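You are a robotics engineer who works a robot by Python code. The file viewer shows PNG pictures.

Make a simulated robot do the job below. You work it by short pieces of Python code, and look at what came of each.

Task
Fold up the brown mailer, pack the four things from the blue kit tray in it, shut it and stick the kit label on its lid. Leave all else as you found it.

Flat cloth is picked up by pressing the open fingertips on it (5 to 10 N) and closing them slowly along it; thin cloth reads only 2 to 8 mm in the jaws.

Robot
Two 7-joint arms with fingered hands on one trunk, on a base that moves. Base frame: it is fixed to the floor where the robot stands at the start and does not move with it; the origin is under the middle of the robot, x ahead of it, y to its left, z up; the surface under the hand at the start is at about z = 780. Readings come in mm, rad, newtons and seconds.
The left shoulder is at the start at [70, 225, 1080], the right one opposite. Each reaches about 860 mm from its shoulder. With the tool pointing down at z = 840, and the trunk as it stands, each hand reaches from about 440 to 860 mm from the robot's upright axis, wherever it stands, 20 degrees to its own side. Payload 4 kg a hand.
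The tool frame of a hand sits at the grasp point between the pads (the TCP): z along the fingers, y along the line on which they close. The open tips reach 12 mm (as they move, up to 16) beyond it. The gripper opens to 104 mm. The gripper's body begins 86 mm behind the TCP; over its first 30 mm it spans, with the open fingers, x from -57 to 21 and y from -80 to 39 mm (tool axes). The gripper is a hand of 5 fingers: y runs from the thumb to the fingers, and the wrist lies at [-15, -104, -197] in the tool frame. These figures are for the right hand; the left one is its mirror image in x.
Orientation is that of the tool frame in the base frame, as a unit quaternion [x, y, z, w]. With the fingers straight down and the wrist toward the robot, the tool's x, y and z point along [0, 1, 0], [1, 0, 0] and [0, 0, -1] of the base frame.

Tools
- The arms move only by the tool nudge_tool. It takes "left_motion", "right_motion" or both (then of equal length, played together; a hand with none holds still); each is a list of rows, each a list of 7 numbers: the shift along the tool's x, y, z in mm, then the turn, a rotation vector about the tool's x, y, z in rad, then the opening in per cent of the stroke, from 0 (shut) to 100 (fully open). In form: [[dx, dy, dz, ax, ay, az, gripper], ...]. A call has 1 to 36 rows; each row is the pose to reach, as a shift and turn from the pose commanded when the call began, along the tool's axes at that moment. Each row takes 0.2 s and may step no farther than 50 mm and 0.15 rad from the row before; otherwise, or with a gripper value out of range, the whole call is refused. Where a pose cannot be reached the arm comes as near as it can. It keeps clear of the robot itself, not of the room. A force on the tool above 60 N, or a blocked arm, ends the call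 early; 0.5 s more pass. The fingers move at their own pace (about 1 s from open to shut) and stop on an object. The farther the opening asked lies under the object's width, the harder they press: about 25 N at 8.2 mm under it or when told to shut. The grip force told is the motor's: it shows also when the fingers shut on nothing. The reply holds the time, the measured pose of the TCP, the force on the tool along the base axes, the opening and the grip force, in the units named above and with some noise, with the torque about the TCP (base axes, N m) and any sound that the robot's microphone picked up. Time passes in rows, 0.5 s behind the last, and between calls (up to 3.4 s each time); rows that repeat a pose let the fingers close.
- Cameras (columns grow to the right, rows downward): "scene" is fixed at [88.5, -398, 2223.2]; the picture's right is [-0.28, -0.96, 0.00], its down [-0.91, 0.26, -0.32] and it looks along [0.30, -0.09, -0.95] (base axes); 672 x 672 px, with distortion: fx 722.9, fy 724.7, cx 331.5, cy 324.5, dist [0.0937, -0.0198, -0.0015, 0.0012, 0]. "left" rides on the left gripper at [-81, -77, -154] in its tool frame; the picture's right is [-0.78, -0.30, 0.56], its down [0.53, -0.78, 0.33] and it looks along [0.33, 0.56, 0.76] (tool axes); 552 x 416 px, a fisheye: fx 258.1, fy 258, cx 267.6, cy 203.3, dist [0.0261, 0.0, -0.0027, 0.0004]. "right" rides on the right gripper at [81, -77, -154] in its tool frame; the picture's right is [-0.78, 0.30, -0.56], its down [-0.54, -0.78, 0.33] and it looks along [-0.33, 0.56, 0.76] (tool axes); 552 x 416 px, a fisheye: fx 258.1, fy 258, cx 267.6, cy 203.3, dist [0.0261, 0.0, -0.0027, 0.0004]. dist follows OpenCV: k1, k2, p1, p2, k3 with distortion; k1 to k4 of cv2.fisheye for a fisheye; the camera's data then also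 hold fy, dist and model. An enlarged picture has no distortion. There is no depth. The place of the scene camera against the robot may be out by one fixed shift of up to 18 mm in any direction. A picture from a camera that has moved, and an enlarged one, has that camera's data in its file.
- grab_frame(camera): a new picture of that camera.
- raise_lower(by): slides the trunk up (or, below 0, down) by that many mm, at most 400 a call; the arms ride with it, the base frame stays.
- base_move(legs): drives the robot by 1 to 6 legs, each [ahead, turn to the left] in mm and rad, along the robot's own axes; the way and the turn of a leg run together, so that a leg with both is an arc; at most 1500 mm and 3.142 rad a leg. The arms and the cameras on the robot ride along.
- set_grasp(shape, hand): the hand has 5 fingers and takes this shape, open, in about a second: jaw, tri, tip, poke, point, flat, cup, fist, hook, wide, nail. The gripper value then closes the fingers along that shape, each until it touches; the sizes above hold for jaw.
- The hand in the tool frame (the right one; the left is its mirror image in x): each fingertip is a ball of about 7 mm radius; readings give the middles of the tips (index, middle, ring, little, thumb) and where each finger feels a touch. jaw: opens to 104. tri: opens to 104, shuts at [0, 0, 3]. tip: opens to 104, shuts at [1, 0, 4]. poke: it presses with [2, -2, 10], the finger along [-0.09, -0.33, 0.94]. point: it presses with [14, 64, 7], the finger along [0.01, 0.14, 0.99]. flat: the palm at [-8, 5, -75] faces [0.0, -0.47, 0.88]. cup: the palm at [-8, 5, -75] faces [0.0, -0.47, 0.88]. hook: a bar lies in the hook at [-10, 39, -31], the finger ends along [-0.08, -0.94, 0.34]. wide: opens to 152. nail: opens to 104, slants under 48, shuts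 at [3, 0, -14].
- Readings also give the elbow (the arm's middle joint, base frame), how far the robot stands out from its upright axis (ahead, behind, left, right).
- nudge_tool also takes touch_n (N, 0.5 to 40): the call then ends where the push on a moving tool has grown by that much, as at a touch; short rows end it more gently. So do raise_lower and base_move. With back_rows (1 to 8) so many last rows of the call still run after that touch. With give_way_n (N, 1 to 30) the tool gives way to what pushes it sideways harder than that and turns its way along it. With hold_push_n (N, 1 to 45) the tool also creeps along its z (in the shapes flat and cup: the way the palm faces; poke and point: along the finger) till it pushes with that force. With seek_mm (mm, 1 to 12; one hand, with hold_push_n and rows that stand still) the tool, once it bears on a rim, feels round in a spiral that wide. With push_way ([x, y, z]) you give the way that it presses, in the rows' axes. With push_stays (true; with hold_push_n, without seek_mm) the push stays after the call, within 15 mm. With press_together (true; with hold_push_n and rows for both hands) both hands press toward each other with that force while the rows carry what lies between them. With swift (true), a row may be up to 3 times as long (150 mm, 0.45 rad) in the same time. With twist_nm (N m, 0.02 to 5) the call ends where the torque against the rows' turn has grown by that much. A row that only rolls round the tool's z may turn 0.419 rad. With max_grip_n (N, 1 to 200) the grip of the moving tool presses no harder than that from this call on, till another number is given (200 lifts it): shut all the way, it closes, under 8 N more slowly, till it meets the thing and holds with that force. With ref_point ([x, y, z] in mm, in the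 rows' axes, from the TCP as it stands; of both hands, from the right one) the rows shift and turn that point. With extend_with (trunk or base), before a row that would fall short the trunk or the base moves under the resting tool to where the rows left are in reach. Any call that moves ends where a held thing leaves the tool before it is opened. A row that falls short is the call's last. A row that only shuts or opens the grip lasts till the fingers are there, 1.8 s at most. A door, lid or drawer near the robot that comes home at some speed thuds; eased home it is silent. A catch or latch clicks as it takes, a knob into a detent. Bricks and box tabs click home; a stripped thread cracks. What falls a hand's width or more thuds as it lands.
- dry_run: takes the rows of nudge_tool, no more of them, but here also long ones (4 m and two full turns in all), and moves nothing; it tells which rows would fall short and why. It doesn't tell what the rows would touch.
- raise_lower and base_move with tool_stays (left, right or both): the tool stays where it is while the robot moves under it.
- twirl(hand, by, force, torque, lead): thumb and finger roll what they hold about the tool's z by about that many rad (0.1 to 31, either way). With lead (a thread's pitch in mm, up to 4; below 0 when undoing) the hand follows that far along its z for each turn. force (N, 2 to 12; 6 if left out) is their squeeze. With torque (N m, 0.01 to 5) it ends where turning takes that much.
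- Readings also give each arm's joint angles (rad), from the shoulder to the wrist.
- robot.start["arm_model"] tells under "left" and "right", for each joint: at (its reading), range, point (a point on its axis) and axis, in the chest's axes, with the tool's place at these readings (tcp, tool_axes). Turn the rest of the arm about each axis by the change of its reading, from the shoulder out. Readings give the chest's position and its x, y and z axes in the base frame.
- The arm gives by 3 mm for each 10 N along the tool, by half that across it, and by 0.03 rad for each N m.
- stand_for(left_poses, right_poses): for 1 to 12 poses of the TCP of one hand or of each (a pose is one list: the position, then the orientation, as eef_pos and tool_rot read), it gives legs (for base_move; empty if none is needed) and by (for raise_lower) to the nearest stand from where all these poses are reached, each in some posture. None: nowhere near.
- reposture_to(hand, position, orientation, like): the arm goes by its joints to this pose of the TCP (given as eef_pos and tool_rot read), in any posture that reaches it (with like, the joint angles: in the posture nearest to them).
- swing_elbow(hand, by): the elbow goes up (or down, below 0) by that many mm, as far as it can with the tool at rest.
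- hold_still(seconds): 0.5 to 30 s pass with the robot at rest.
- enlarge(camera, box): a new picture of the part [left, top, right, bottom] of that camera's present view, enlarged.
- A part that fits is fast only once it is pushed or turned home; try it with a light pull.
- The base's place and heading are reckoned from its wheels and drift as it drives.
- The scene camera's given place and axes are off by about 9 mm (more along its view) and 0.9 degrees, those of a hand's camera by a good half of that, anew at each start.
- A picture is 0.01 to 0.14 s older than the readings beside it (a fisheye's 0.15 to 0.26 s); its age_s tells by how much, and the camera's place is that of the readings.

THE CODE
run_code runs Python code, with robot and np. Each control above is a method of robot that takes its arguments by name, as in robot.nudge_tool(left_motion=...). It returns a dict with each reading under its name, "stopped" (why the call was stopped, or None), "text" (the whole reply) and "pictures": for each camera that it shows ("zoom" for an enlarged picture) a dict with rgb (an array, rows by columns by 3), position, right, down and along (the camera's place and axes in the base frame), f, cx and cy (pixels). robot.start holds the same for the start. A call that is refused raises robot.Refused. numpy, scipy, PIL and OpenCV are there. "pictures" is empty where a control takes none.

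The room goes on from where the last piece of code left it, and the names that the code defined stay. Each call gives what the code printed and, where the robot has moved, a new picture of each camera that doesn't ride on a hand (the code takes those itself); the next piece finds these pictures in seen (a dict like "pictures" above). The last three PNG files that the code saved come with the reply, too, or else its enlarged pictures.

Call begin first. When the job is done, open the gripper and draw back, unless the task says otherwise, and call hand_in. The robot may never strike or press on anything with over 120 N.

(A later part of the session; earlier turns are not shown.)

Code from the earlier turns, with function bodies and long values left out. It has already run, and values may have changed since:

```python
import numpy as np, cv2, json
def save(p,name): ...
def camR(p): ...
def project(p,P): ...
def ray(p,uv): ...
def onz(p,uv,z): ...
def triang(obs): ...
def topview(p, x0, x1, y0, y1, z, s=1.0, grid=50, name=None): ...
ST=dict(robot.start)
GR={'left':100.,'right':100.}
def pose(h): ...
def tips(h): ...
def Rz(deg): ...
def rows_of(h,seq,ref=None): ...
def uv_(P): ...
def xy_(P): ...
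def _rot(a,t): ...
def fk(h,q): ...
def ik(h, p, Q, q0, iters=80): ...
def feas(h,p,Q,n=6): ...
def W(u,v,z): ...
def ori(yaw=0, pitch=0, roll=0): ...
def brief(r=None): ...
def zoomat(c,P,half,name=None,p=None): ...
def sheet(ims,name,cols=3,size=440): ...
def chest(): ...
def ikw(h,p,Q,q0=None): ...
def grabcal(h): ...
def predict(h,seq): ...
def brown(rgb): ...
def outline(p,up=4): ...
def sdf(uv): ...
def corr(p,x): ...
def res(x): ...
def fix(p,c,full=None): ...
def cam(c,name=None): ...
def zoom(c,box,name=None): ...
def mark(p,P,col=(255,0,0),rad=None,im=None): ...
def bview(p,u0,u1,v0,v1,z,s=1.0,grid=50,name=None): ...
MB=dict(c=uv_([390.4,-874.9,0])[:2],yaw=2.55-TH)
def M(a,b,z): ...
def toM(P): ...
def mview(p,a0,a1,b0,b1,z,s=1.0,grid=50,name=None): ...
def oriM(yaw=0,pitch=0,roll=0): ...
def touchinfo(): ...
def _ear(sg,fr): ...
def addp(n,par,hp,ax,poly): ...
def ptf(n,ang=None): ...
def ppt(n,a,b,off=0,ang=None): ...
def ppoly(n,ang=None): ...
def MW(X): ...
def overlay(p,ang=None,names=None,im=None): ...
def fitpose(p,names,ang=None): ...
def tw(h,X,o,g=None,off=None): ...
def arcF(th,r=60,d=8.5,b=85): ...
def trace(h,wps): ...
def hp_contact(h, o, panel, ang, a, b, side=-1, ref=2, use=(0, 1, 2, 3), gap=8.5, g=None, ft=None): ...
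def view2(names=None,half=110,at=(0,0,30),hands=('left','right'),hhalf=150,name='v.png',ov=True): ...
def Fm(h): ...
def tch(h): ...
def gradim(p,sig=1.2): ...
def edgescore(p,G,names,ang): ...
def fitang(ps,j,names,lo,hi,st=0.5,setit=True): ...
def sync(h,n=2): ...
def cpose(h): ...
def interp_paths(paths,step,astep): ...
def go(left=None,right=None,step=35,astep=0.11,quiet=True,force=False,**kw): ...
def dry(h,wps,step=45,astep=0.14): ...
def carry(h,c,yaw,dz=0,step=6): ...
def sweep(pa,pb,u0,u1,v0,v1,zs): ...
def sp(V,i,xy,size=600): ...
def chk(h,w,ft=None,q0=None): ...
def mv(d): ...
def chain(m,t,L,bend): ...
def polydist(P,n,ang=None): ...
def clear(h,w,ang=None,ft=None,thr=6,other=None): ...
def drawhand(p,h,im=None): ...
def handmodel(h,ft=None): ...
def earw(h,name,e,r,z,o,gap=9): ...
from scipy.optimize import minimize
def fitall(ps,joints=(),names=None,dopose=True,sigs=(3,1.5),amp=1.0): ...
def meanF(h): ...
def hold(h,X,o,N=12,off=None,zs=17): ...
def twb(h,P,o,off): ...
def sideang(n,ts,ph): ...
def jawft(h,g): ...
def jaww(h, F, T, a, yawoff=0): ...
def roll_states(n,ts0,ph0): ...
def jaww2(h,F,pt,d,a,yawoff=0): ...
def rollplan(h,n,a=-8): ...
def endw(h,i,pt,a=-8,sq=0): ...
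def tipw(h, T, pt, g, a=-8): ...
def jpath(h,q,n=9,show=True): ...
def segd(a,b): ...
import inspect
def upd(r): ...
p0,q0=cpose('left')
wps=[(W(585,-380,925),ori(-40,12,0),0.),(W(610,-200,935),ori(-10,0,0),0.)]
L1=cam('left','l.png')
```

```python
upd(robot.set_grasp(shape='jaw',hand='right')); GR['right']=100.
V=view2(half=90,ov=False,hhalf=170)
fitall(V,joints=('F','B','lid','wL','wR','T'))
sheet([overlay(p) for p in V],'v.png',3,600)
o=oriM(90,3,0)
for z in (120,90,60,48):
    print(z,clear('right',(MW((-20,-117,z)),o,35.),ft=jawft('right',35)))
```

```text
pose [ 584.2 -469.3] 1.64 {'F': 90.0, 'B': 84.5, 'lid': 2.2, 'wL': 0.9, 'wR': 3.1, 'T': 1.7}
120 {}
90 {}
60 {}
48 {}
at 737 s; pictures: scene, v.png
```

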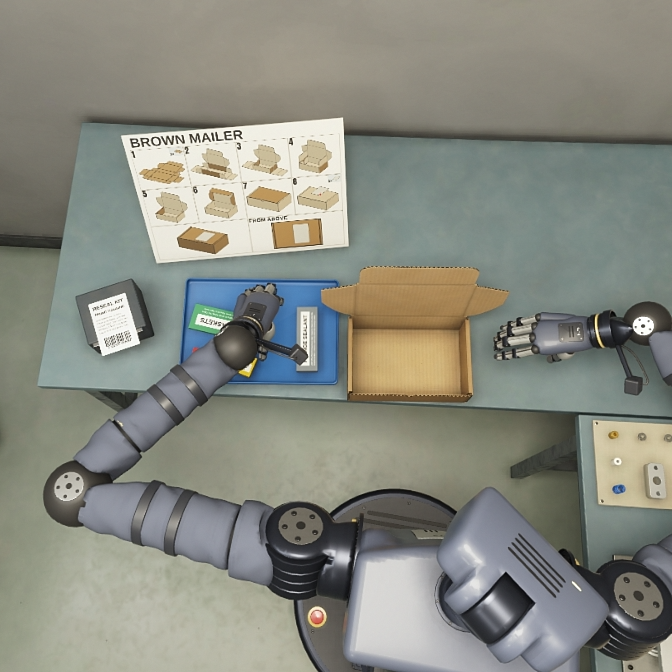

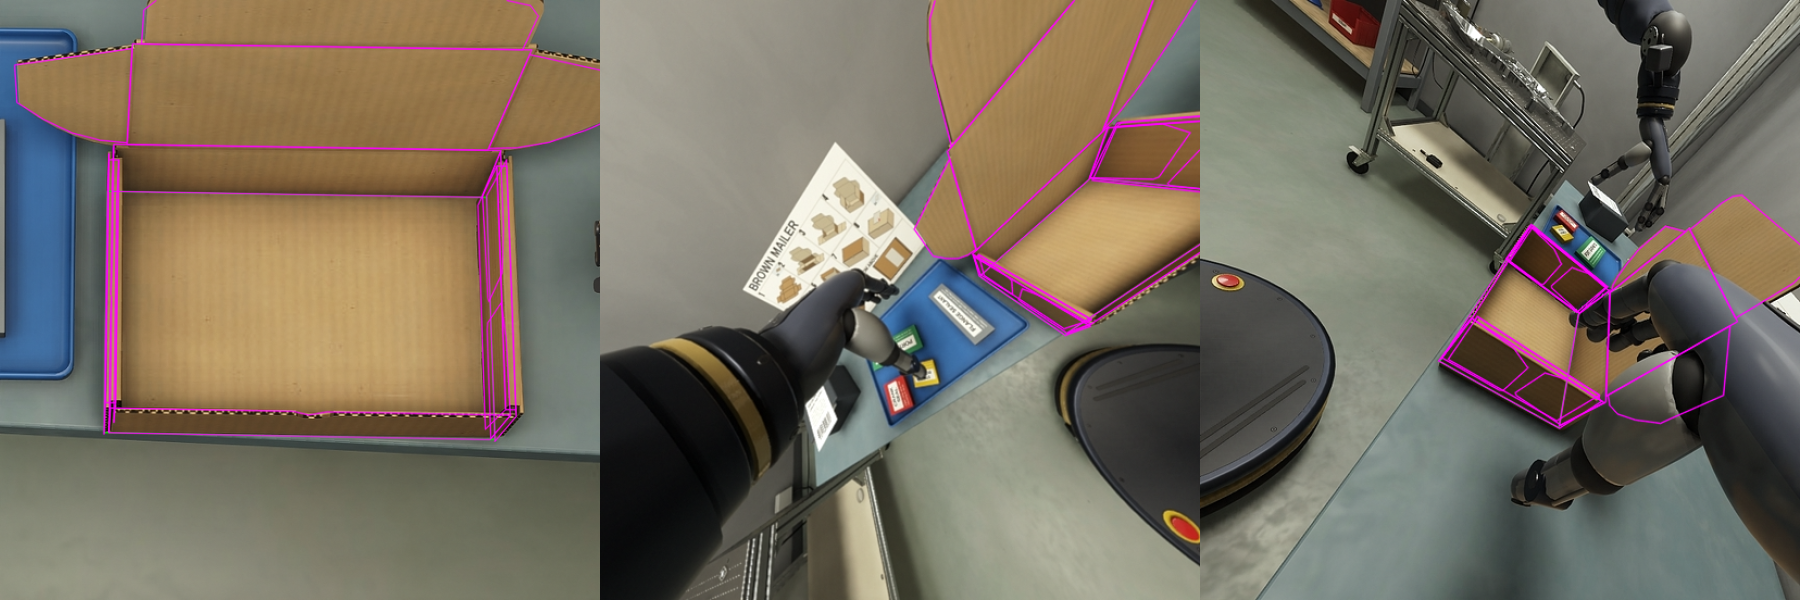

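```python
o=oriM(90,3,0)
go(right=[(MW((-15,-119,115)),o,38.)],step=25)
r=go(right=[(MW((-15,-119,50)),o,38.)],step=10,touch_n=4)
print(toM(tips('right')).round(1))
if not r['stopped']:
    p0,q0=cpose('right')
    go(right=[(p0,q0,0.)],max_grip_n=14)
    go(right=[(p0,q0,0.),(p0,q0,0.)])
    print(ST['right_opening'],ST['right_gripper_force'],meanF('right'),tch('right'))
    r=carry('right',(615,-555),-5,dz=1.5)
    print(meanF('right'),ST['right_opening'])
V=view2(half=90,ov=True,hhalf=170)
```

```text
[[ -19.3  -90.8   47.5]
 [  -2.7  -91.6   47.7]
 [  12.9  -90.7   50.8]
 [  27.8  -89.9   63.4]
 [ -14.7 -146.3   45.3]]
  SOUND None heard: click, click
  | heard: click, click
  | heard: click, click
4.4 13.8 [ 0.1 -0.4  0.4]  [[7.2, 3.7, 4.5], [-10.3, 2.7, 3.1], [-26.6, 1.7, -0.2], [-42.3, 1.2, -11.4], [1.3, -6.0, 2.8]]
[-0.3 -0.2 -0.7] 4.4
at 751 s; pictures: scene, v.png
```

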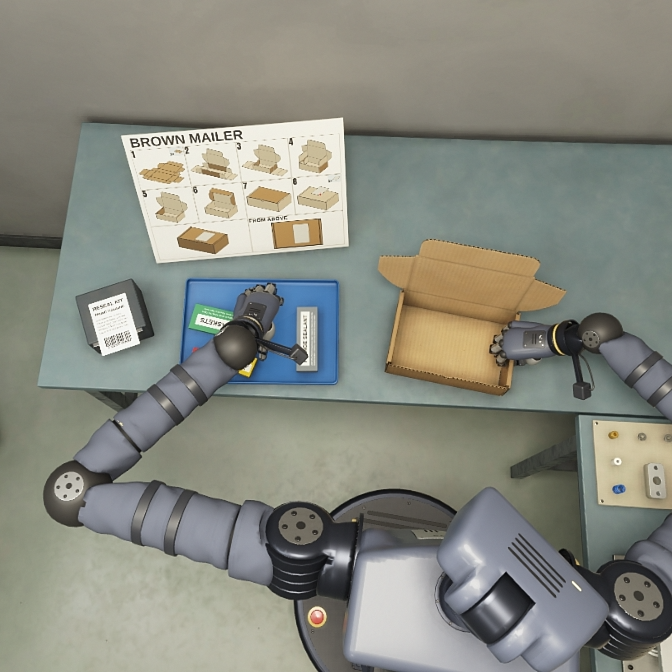

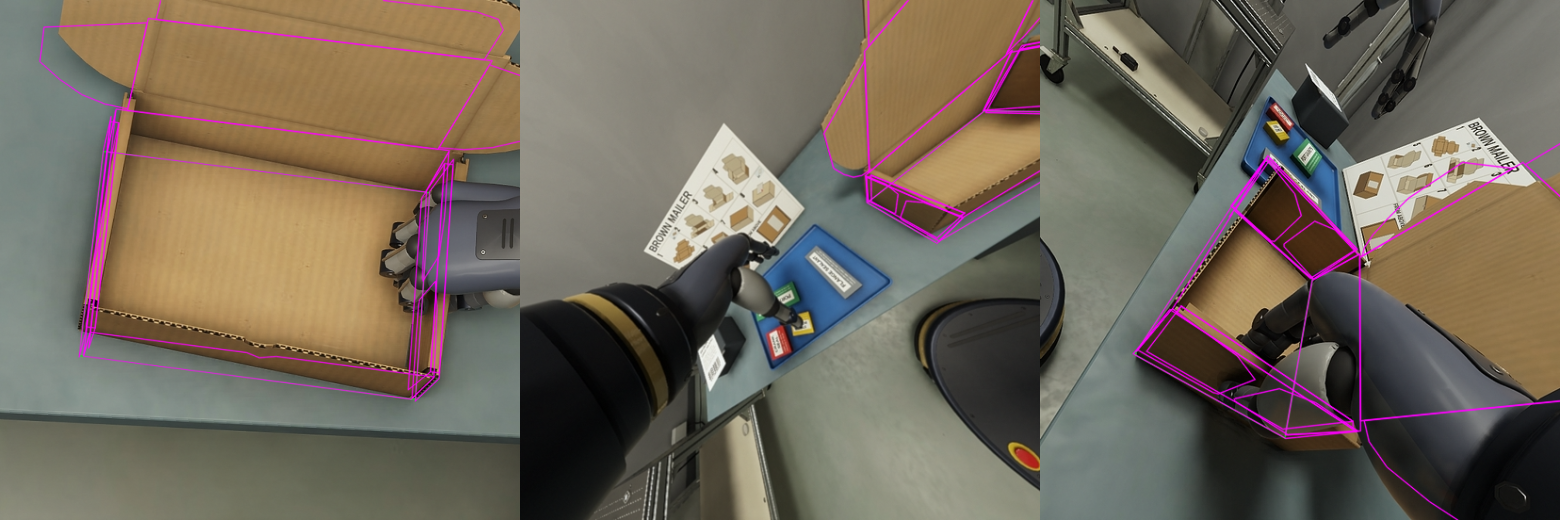

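```python
p0,q0=cpose('right')
go(right=[(p0-[0,0,1.5],q0,0.)],step=2)
print(meanF('right'))
p0,q0=cpose('right')
for g in (8.,14.,22.,38.):
    go(right=[(p0,q0,g)]); print(g,ST['right_opening'],ST['right_gripper_force'],ST['time_s'])
go(right=[(p0+[0,0,65],q0,38.),(p0+mv([-10,-70,80]),q0,38.)],step=12)
V=view2(half=90,ov=False,hhalf=170)
MB['yaw']=-9.;MB['c']=np.array([623.,-556.])
fitall(V,joints=(),amp=2,sigs=(6,3))
fitall(V,joints=('F','B','lid','wL','wR','T'))
sheet([overlay(p) for p in V],'v.png',3,600)
```

```text
[-0.6  0.1 -0.9]
8.0 6.7 0.0 753.0
14.0 16.5 0.1 753.9
22.0 24.0 0.1 754.6
38.0 39.2 0.0 755.4
pose [ 622.8 -557.9] -9.42 {}
pose [ 622.8 -558. ] -9.38 {'F': 89.5, 'B': 84.0, 'lid': 2.7, 'wL': 1.2, 'wR': 5.8, 'T': 2.4}
at 758 s; pictures: scene, v.png
```

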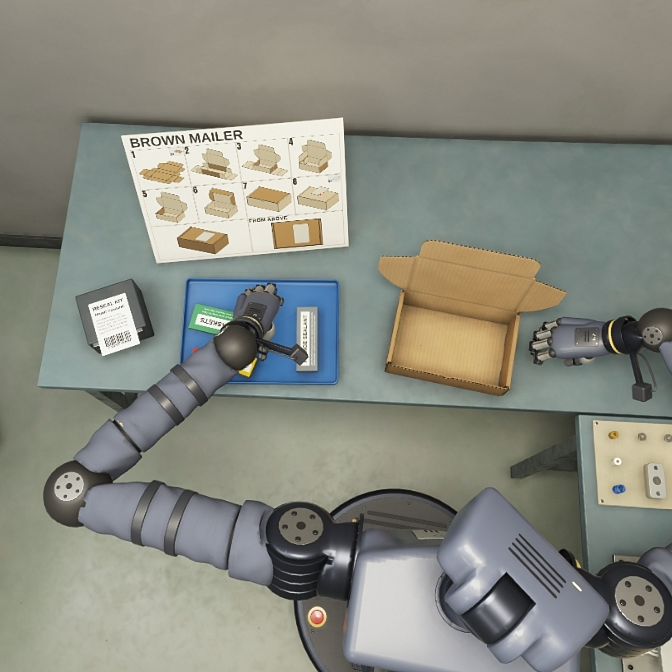

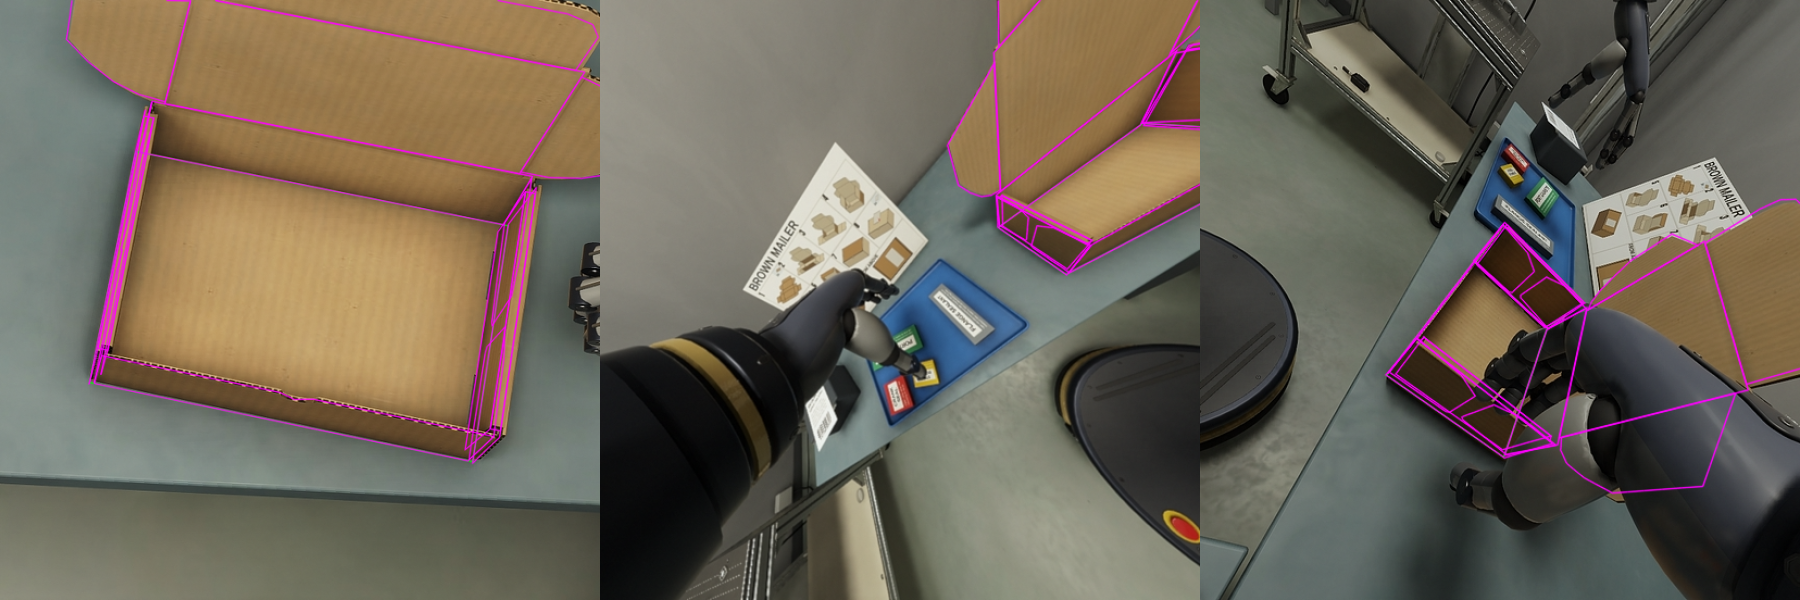

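```python
a=zoomat('right',MW((0,113,15)),35); b=zoomat('left',MW((30,-113,25)),35); c=zoomat('scene',MW((0,-113,20)),45); d=zoomat('scene',MW((0,113,20)),45)
sheet([a,b,c,d],'v.png',2,672)
```

```text
at 758 s; pictures: v.png
```

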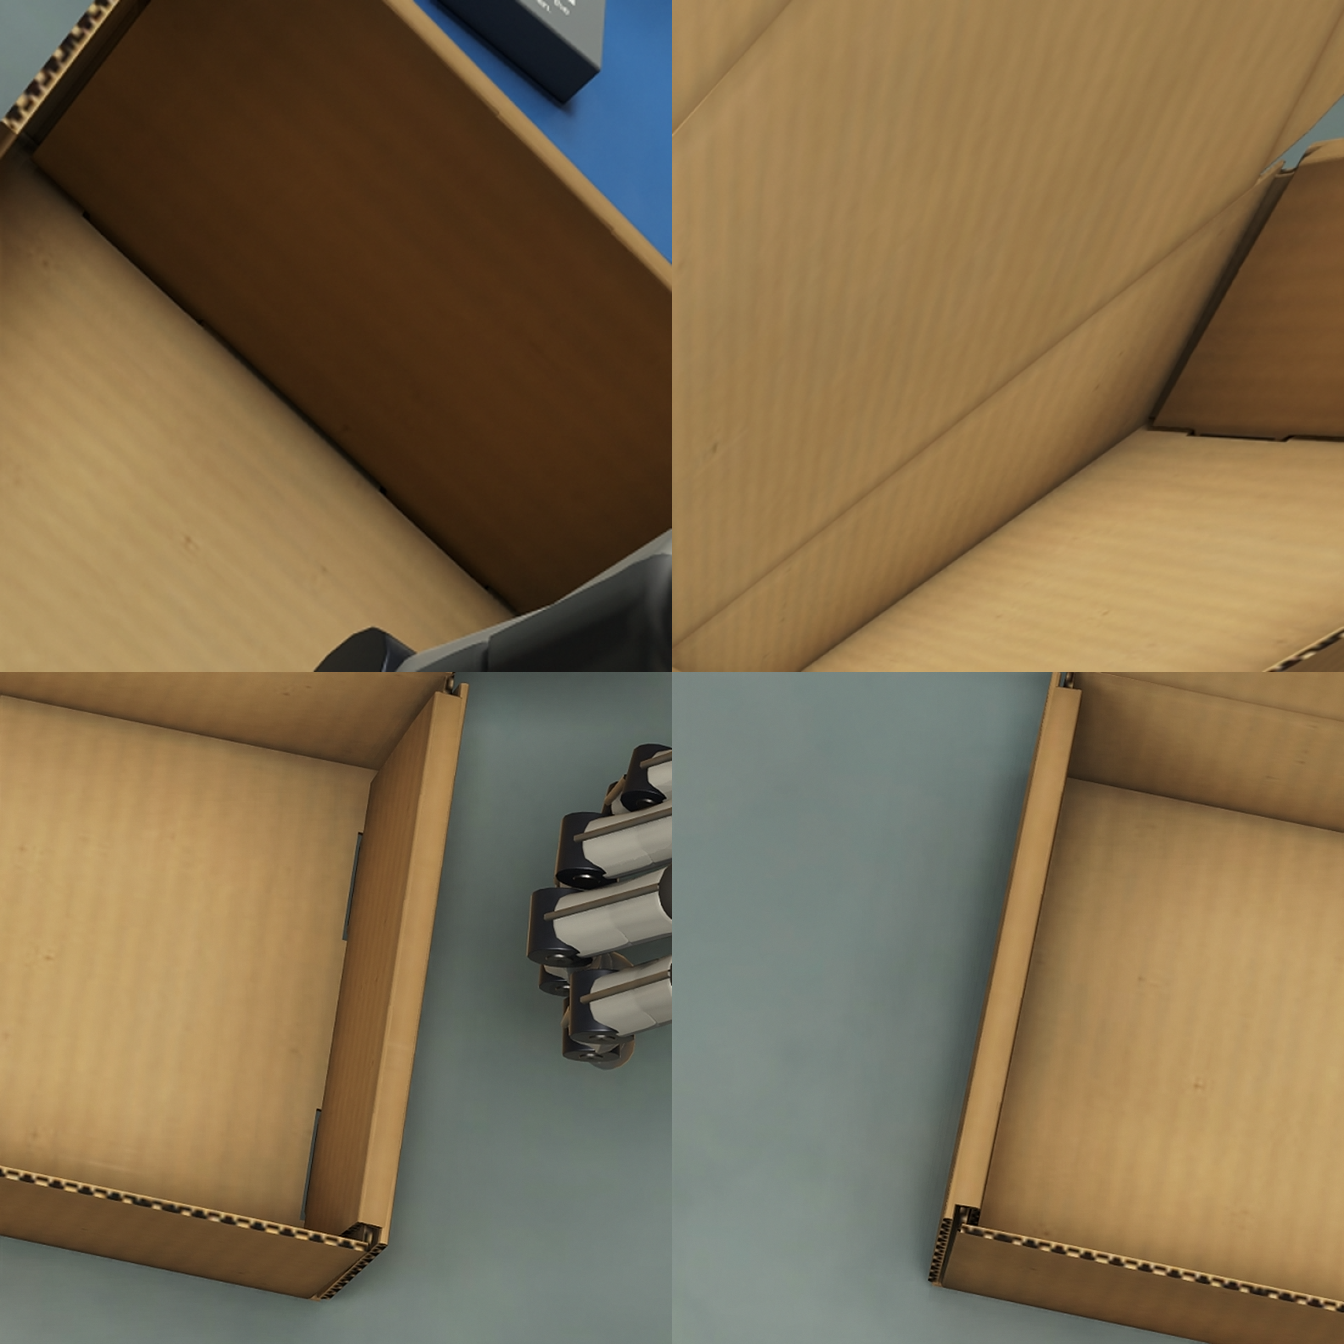

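```python
upd(robot.set_grasp(shape='poke',hand='right')); GR['right']=0.
o=oriM(90,18,0)
r=go(right=[tw('right',(0,-117,100),o,g=0.)],step=20)
for k in range(2):
    r=go(right=[tw('right',(0,-117,70),o,g=0.)],step=1.5,touch_n=3)
    print(k,toM(tips('right'))[0].round(1),meanF('right'),ST['right_fingertips'][0])
    p0,q0=cpose('right'); go(right=[(p0-[0,0,2],q0,0.)],step=1); print(k,toM(tips('right'))[0].round(1),meanF('right'))
    c=zoomat('scene',MW((0,-113,20)),45); b=zoomat('left',MW((50,-113,25)),35)
    go(right=[tw('right',(0,-117,100),o,g=0.)],step=5)
    upd(robot.hold_still(seconds=1))
c2=zoomat('scene',MW((0,-113,20)),45); b2=zoomat('left',MW((50,-113,25)),35)
sheet([c,b,c2,b2],'v.png',2,672)
```

```text
STOPPED: stopped in row 13 (right hand): the force on the tool changed by as much as was asked; the commanded pose now 
0 [  -2.3 -127.9   85.4] [-0.  -0.5  2. ] [3.0, -6.2, 1.2]
0 [  -1.5 -117.8   81.8] [0.2 1.  0.9]
1 [  -2.1 -117.1   69.7] [-0.4  0.2  0. ] [3.0, 1.2, 3.4]
1 [  -0.1 -118.7   68.8] [ 0.3 -0.1  0. ]
at 779 s; pictures: scene, v.png
```

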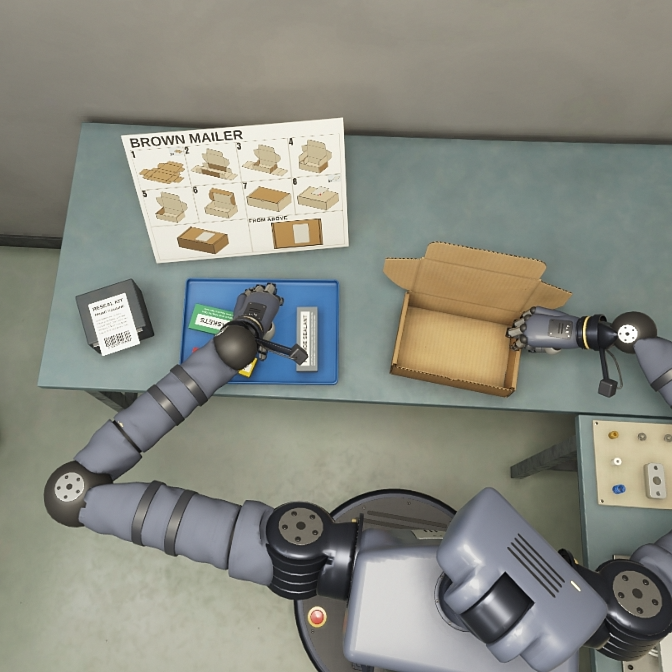

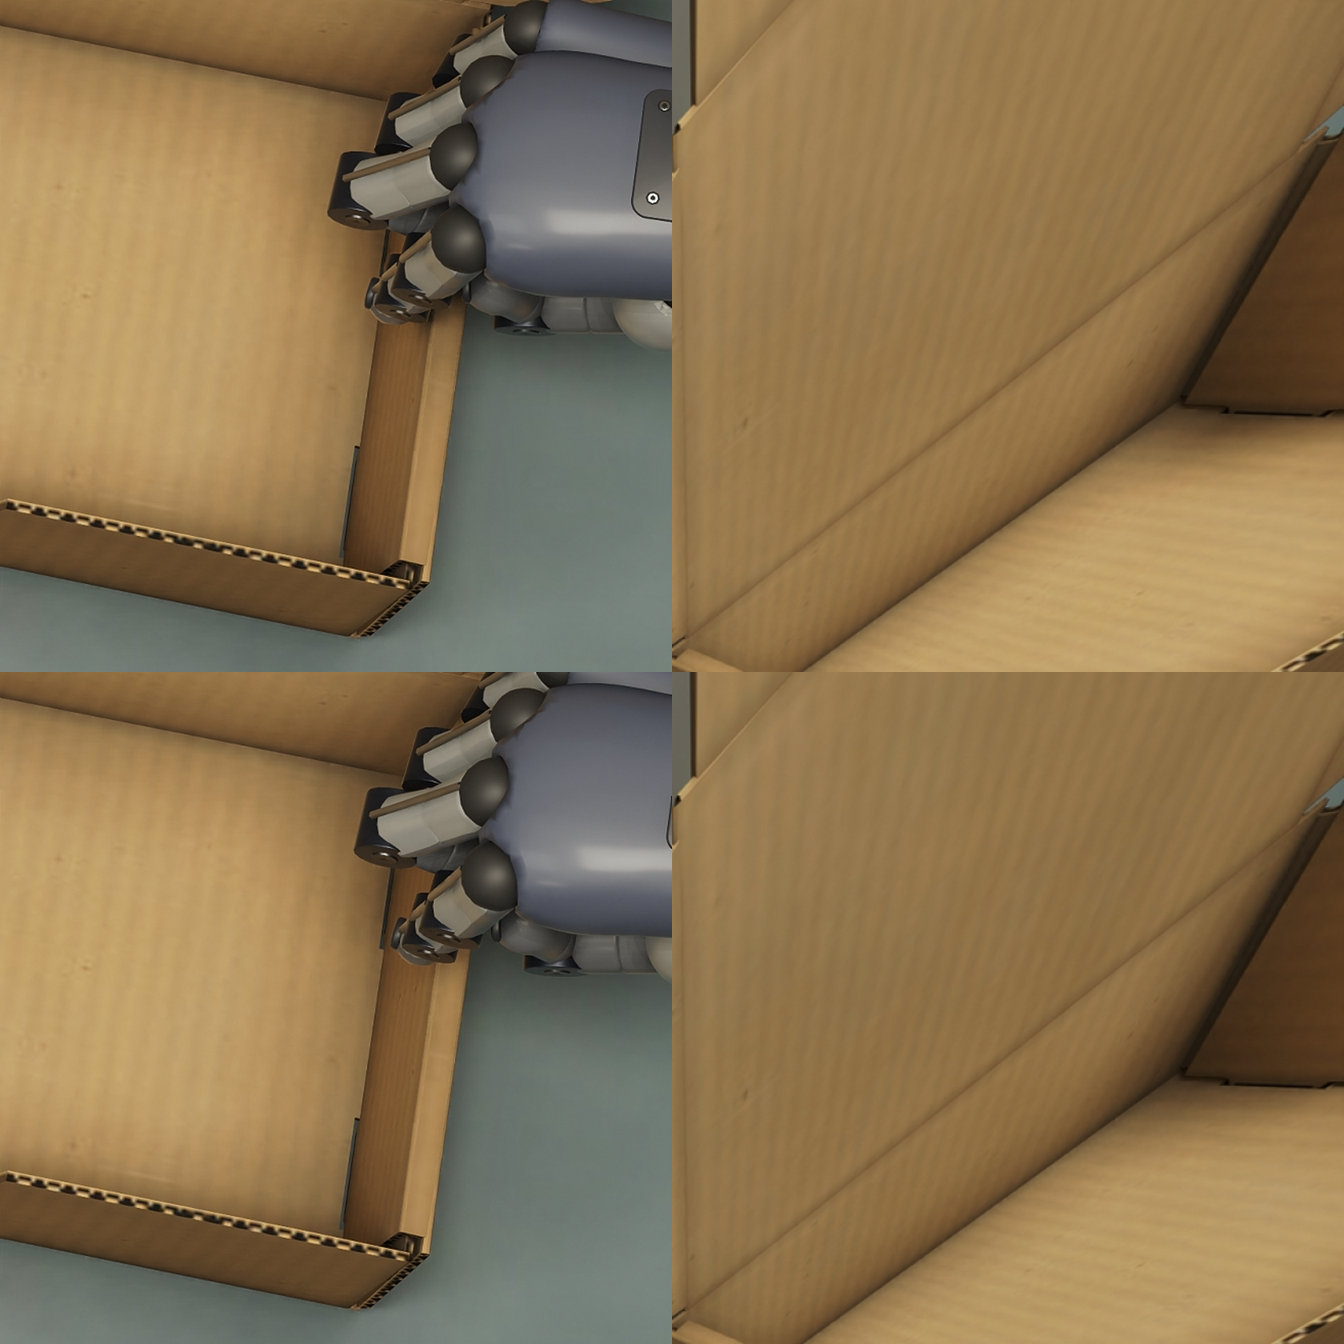

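```python
V=view2(half=90,ov=False,hhalf=170,hands=('left',))
MB['c']=MB['c']+[-2,-9]
fitall(V,joints=(),amp=2,sigs=(6,3,1.5))
oR=oriM(90,25,0); oL=oriM(-90,25,0)
wR=(MW((-25,-135,125)),oR,0.); wL=(MW((-25,135,125)),oL,40.)
print(clear('left',wL,other=wR),clear('right',wR))
trace('left',[(W(585,-300,935),ori(-55,12,0),40.),wL])
```

```text
pose [ 620.7 -567.4] -9.45 {}
{} {}
[ 606. -217.  935.] [ 0.93  1.55 -1.07  2.21  1.1  -0.88  0.63] 0.0 [ 272.   36. 1162.] [ 505. -167. 1128.]
[ 602. -233.  935.] [ 0.92  1.55 -1.08  2.22  1.16 -0.79  0.5 ] 0.0 [ 271.   37. 1163.] [ 503. -167. 1124.]
[ 598. -250.  935.] [ 0.91  1.55 -1.09  2.22  1.25 -0.71  0.33] 0.0 [ 272.   36. 1162.] [ 503. -167. 1120.]
[ 593. -267.  935.] [ 0.91  1.54 -1.09  2.21  1.36 -0.65  0.15] 0.0 [ 275.   36. 1159.] [ 505. -168. 1115.]
[ 589. -283.  935.] [ 0.9   1.52 -1.1   2.2   1.49 -0.62 -0.06] 0.0 [ 280.   34. 1155.] [ 509. -171. 1111.]
[ 585. -300.  935.] [ 0.9   1.49 -1.1   2.18  1.63 -0.6  -0.28] 0.0 [ 287.   32. 1149.] [ 515. -174. 1106.]
[ 591. -322.  930.] [ 0.9   1.41 -1.09  2.1   1.79 -0.63 -0.51] 0.0 [ 307.   25. 1133.] [ 536. -181. 1096.]
[ 596. -343.  925.] [ 0.9   1.32 -1.08  2.02  1.92 -0.69 -0.71] 0.0 [ 329.   15. 1115.] [ 559. -191. 1085.]
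[ 602. -365.  920.] [ 0.89  1.22 -1.07  1.93  2.02 -0.77 -0.88] 0.0 [ 351.    1. 1096.] [ 584. -203. 1074.]
[ 607. -387.  915.] [ 0.9   1.11 -1.06  1.84  2.1  -0.86 -1.03] 0.0 [ 373.  -17. 1077.] [ 609. -218. 1062.]
[ 613. -408.  910.] [ 0.91  1.01 -1.05  1.73  2.15 -0.97 -1.16] 0.0 [ 396.  -39. 1060.] [ 636. -236. 1051.]
[ 618. -430.  905.] [ 0.93  0.89 -1.05  1.61  2.19 -1.09 -1.28] 0.0 [ 418.  -65. 1045.] [ 662. -257. 1040.]
at 779 s; pictures: v.png
```

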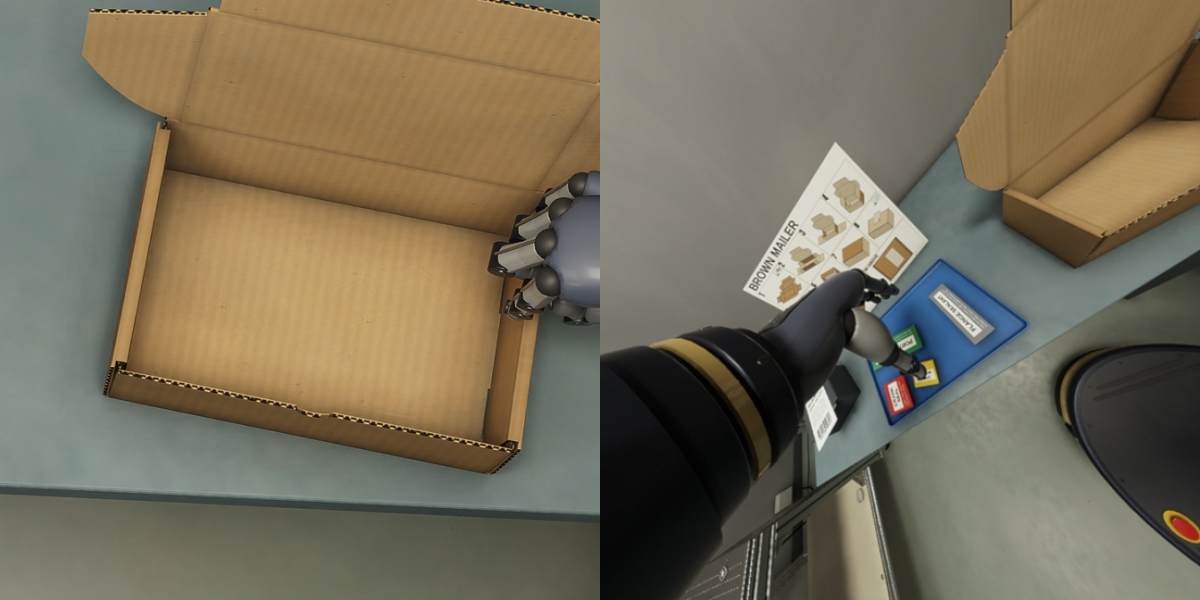

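```python
wR=(MW((5,-135,120)),oriM(90,15,0),0.); wL=(MW((5,135,120)),oriM(-90,15,0),30.)
print(clear('left',wL,other=wR),clear('right',wR,other=wL))
go(right=[wR],step=20)
go(left=[(W(585,-300,935),ori(-55,12,0),30.),wL],step=30)
upd(robot.hold_still(seconds=0.5))
a=zoomat('right',MW((-40,113,8)),22); b=zoomat('left',MW((-40,-113,8)),22)
c=zoomat('right',MW((0,113,35)),65); d=zoomat('left',MW((0,-113,35)),65)
sheet([a,b,c,d],'v.png',2,672)
```

```text
{} {}
at 784 s; pictures: scene, v.png
```

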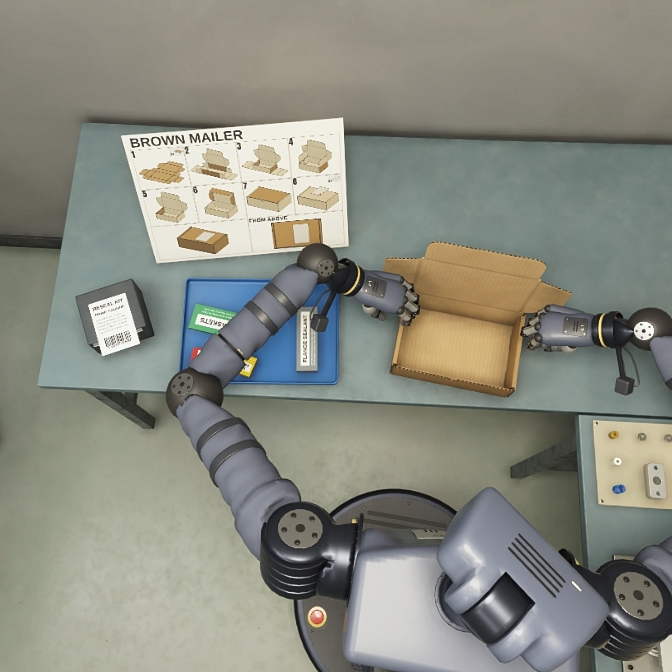

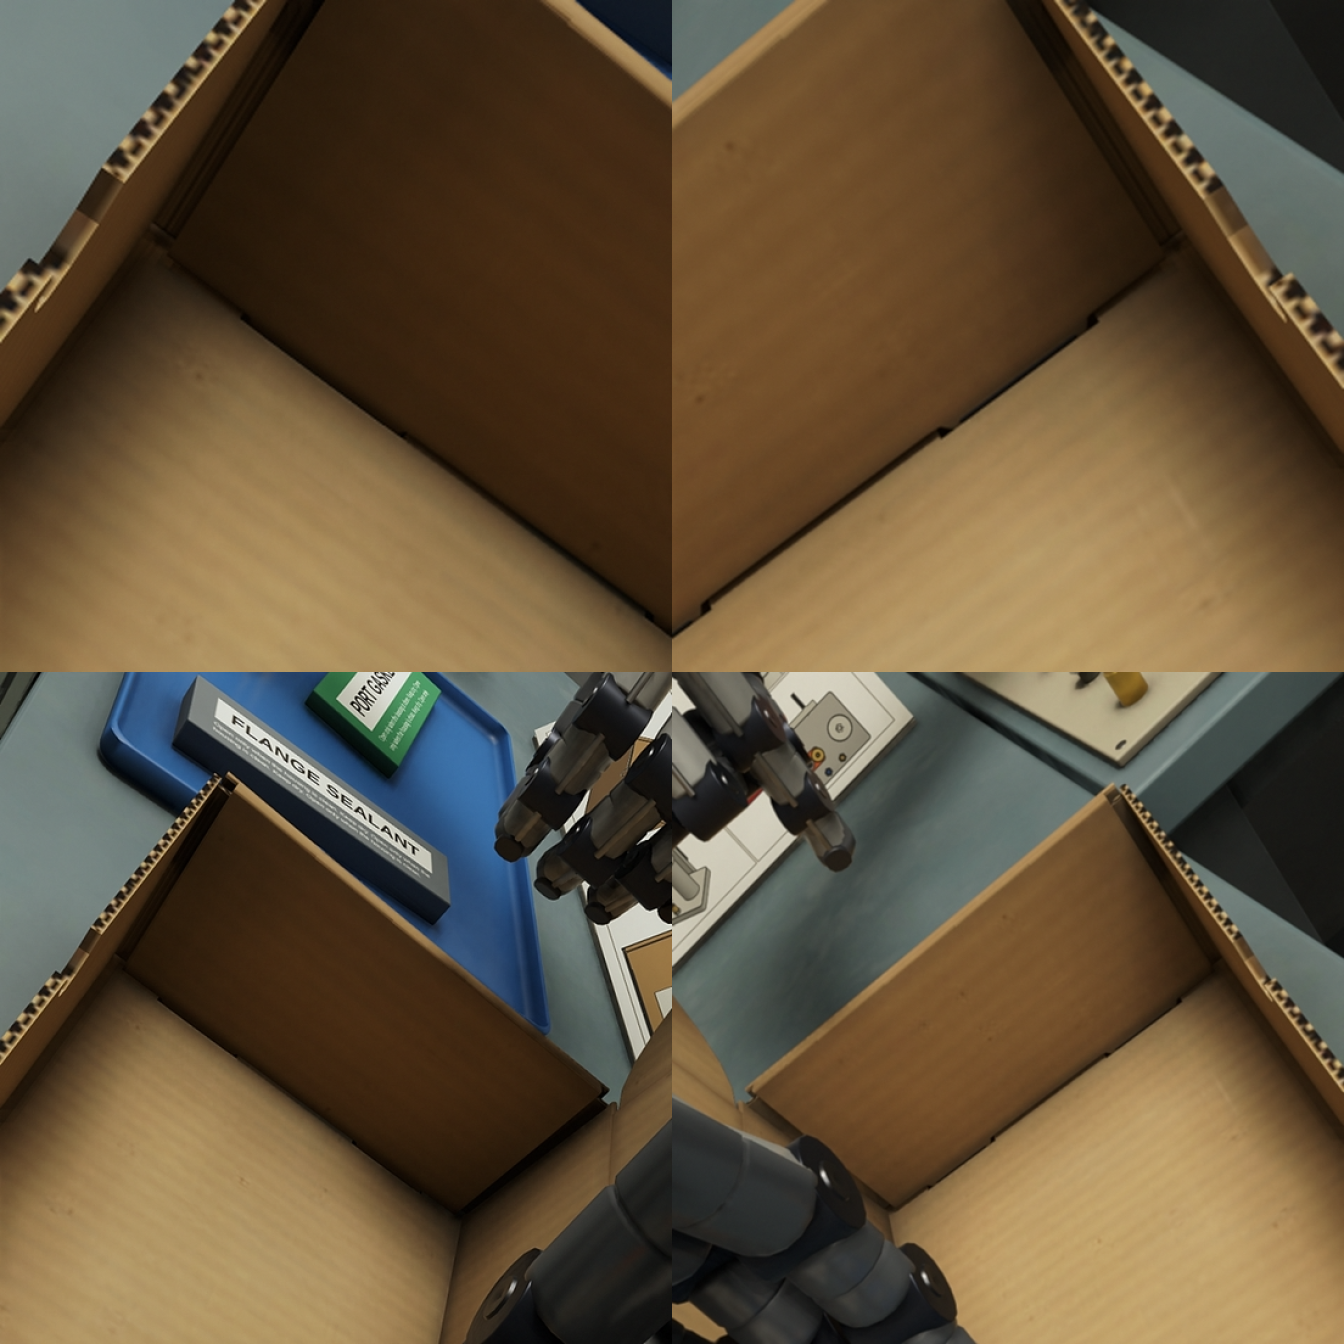

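```python
TV=[]
TV.append(zoomat('right',W(630,-170,800),55))
go(right=[(MW((-10,-230,140)),oriM(90,15,0),0.)],step=25)
go(left=[(W(585,-330,935),ori(-55,12,0),30.),(W(640,-260,900),ori(-40,0,0),30.)],step=30)
upd(robot.hold_still(seconds=0.5)); TV.append(zoomat('left',W(620,-170,800),130))
go(left=[(W(690,-40,900),ori(-10,0,0),30.)],step=30)
upd(robot.hold_still(seconds=0.5)); TV.append(zoomat('left',W(620,-150,800),140))
sheet(TV,'v.png',3,600)
```

```text
at 792 s; pictures: scene, v.png
```

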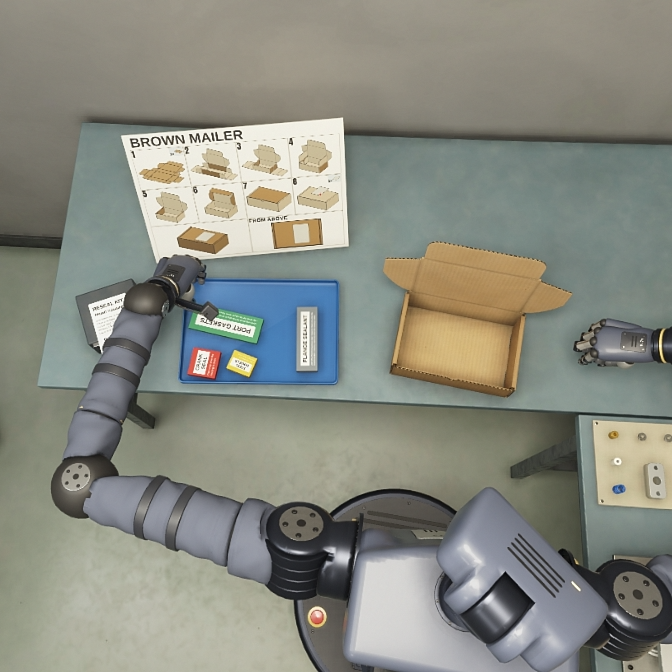

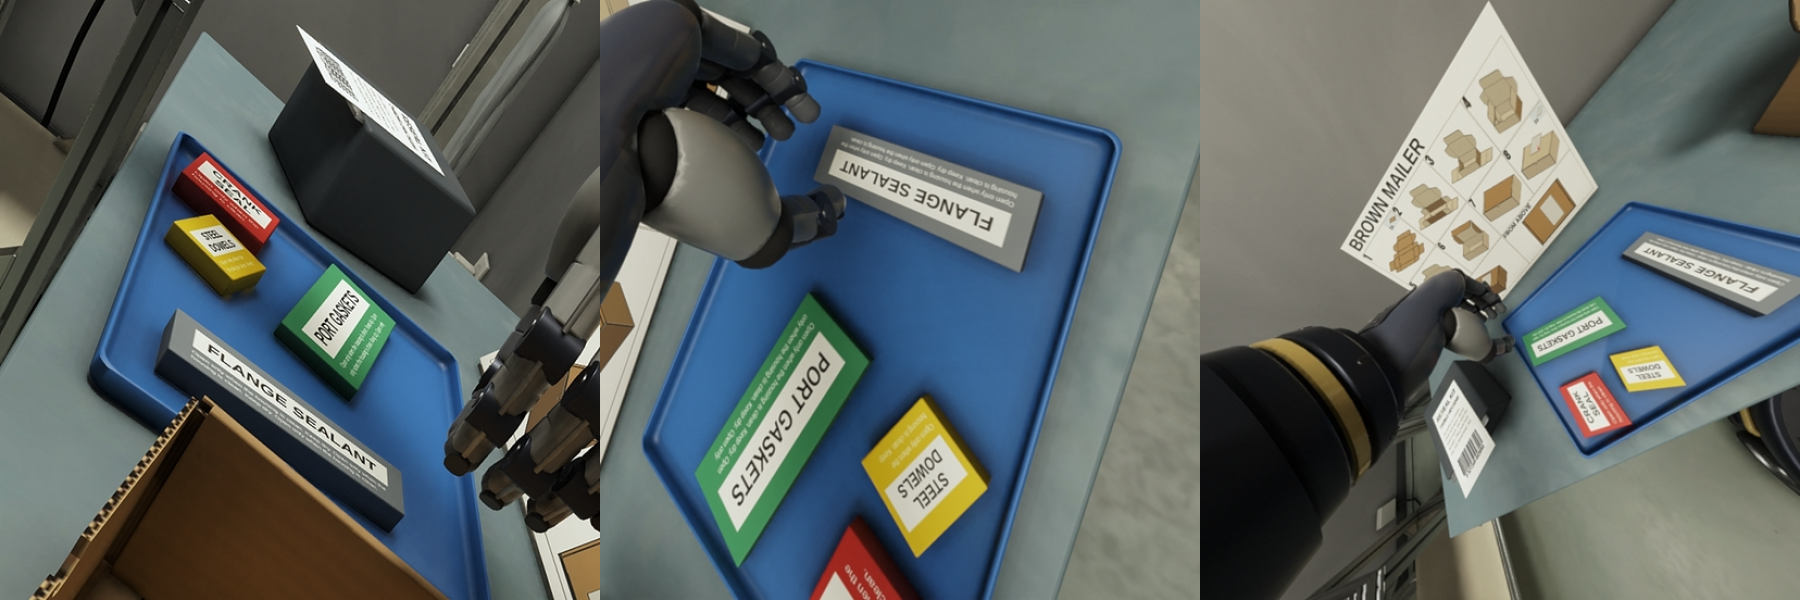

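```python
TV.append(zoomat('scene',W(620,-160,800),85))
TV.append(zoomat('left',W(590,-90,800),70))
IT={'grey':np.array([625,-262,0,138,42,802.]),'green':np.array([650,-90,80,147,55,800.]),'red':np.array([562,-53,-5,58,57,800.]),'yellow':np.array([565,-130,72,52,42,800.])}
ZT=782.5
def cub(x,zb=None):
    zb=ZT if zb is None else zb
    c,s=np.cos(np.radians(x[2])),np.sin(np.radians(x[2])); e1=np.array([c,s]);e2=np.array([-s,c])
    C=[x[:2]+e1*x[3]/2*i+e2*x[4]/2*j for i,j in((1,1),(-1,1),(-1,-1),(1,-1))]
    return np.array([W(p[0],p[1],x[5]) for p in C]),np.array([W(p[0],p[1],zb) for p in C])
def cubedges(x,p,zb=None):
    T,B=cub(x,zb); E=[(T[i],T[(i+1)%4]) for i in range(4)]; cen=T.mean(0)
    for i in range(4):
        j=(i+1)%4; n=(T[i]+T[j])/2-cen
        if n@(np.asarray(p['position'])-T[i])>0: E+=[(T[i],B[i]),(T[j],B[j]),(B[i],B[j])]
    return E
def escore(p,G,E,cap=0.15):
    s=0; H,Wd=G[0].shape[:2]
    for A,B in E:
        u=project(p,np.linspace(A,B,14)[1:-1]); d=u[-1]-u[0]; L=np.linalg.norm(d)
        if L<1: continue
        nn=np.array([-d[1],d[0]])/L; ok=(u[:,0]>1)&(u[:,0]<Wd-2)&(u[:,1]>1)&(u[:,1]<H-2)
        if not ok.any(): continue
        m=u[ok].astype(np.float32)[None]
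        g=cv2.remap(G[0],m[...,0],m[...,1],cv2.INTER_LINEAR)*nn[0]+cv2.remap(G[1],m[...,0],m[...,1],cv2.INTER_LINEAR)*nn[1]
        s+=np.minimum(np.linalg.norm(g[0],axis=-1),cap).sum()
    return s
def fitcub(x0,ps,free=(0,1,2,3,4,5),sigs=(7,3.5,1.5),zb=None):
    x=np.array(x0,float); free=list(free)
    for sg in sigs:
        Gs=[tuple(g*sg/1.2 for g in gradim(p,sg)) for p in ps]
        def f(z):
            y=x.copy(); y[free]=z; return -sum(escore(p,G,cubedges(y,p,zb)[:4],0.4) for p,G in zip(ps,Gs))
        z0=x[free]; x[free]=minimize(f,z0,method='Nelder-Mead',options=dict(initial_simplex=np.vstack([z0,z0+np.eye(len(free))*sg*0.7]),maxfev=70*len(free),xatol=0.05,fatol=0.01)).x
    return x
def drawcub(p,xs,zb=None,im=None):
    if im is None: im=np.array(p['rgb']).copy()
    for x in xs:
        for A,B in cubedges(x,p,zb):
            u=project(p,np.linspace(A,B,6))
            if np.abs(u).max()<8000: cv2.polylines(im,[np.round(u*8).astype(np.int32)],False,(255,0,255),1,cv2.LINE_AA,3)
    return im
for k in IT:
    IT[k]=fitcub(IT[k],TV); print(k,IT[k].round(1))
sheet([drawcub(p,IT.values()) for p in TV],'v.png',3,600)
```

```text
grey [ 627.3 -261.7    3.1  140.5   43.8  797.8]
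green [659.5 -88.5  79.2 150.6  44.5 792.9]
red [565.3 -52.5  -7.   58.   58.8 797.5]
yellow [ 567.8 -129.5   70.6   52.9   43.   796.2]
at 792 s; pictures: v.png
```

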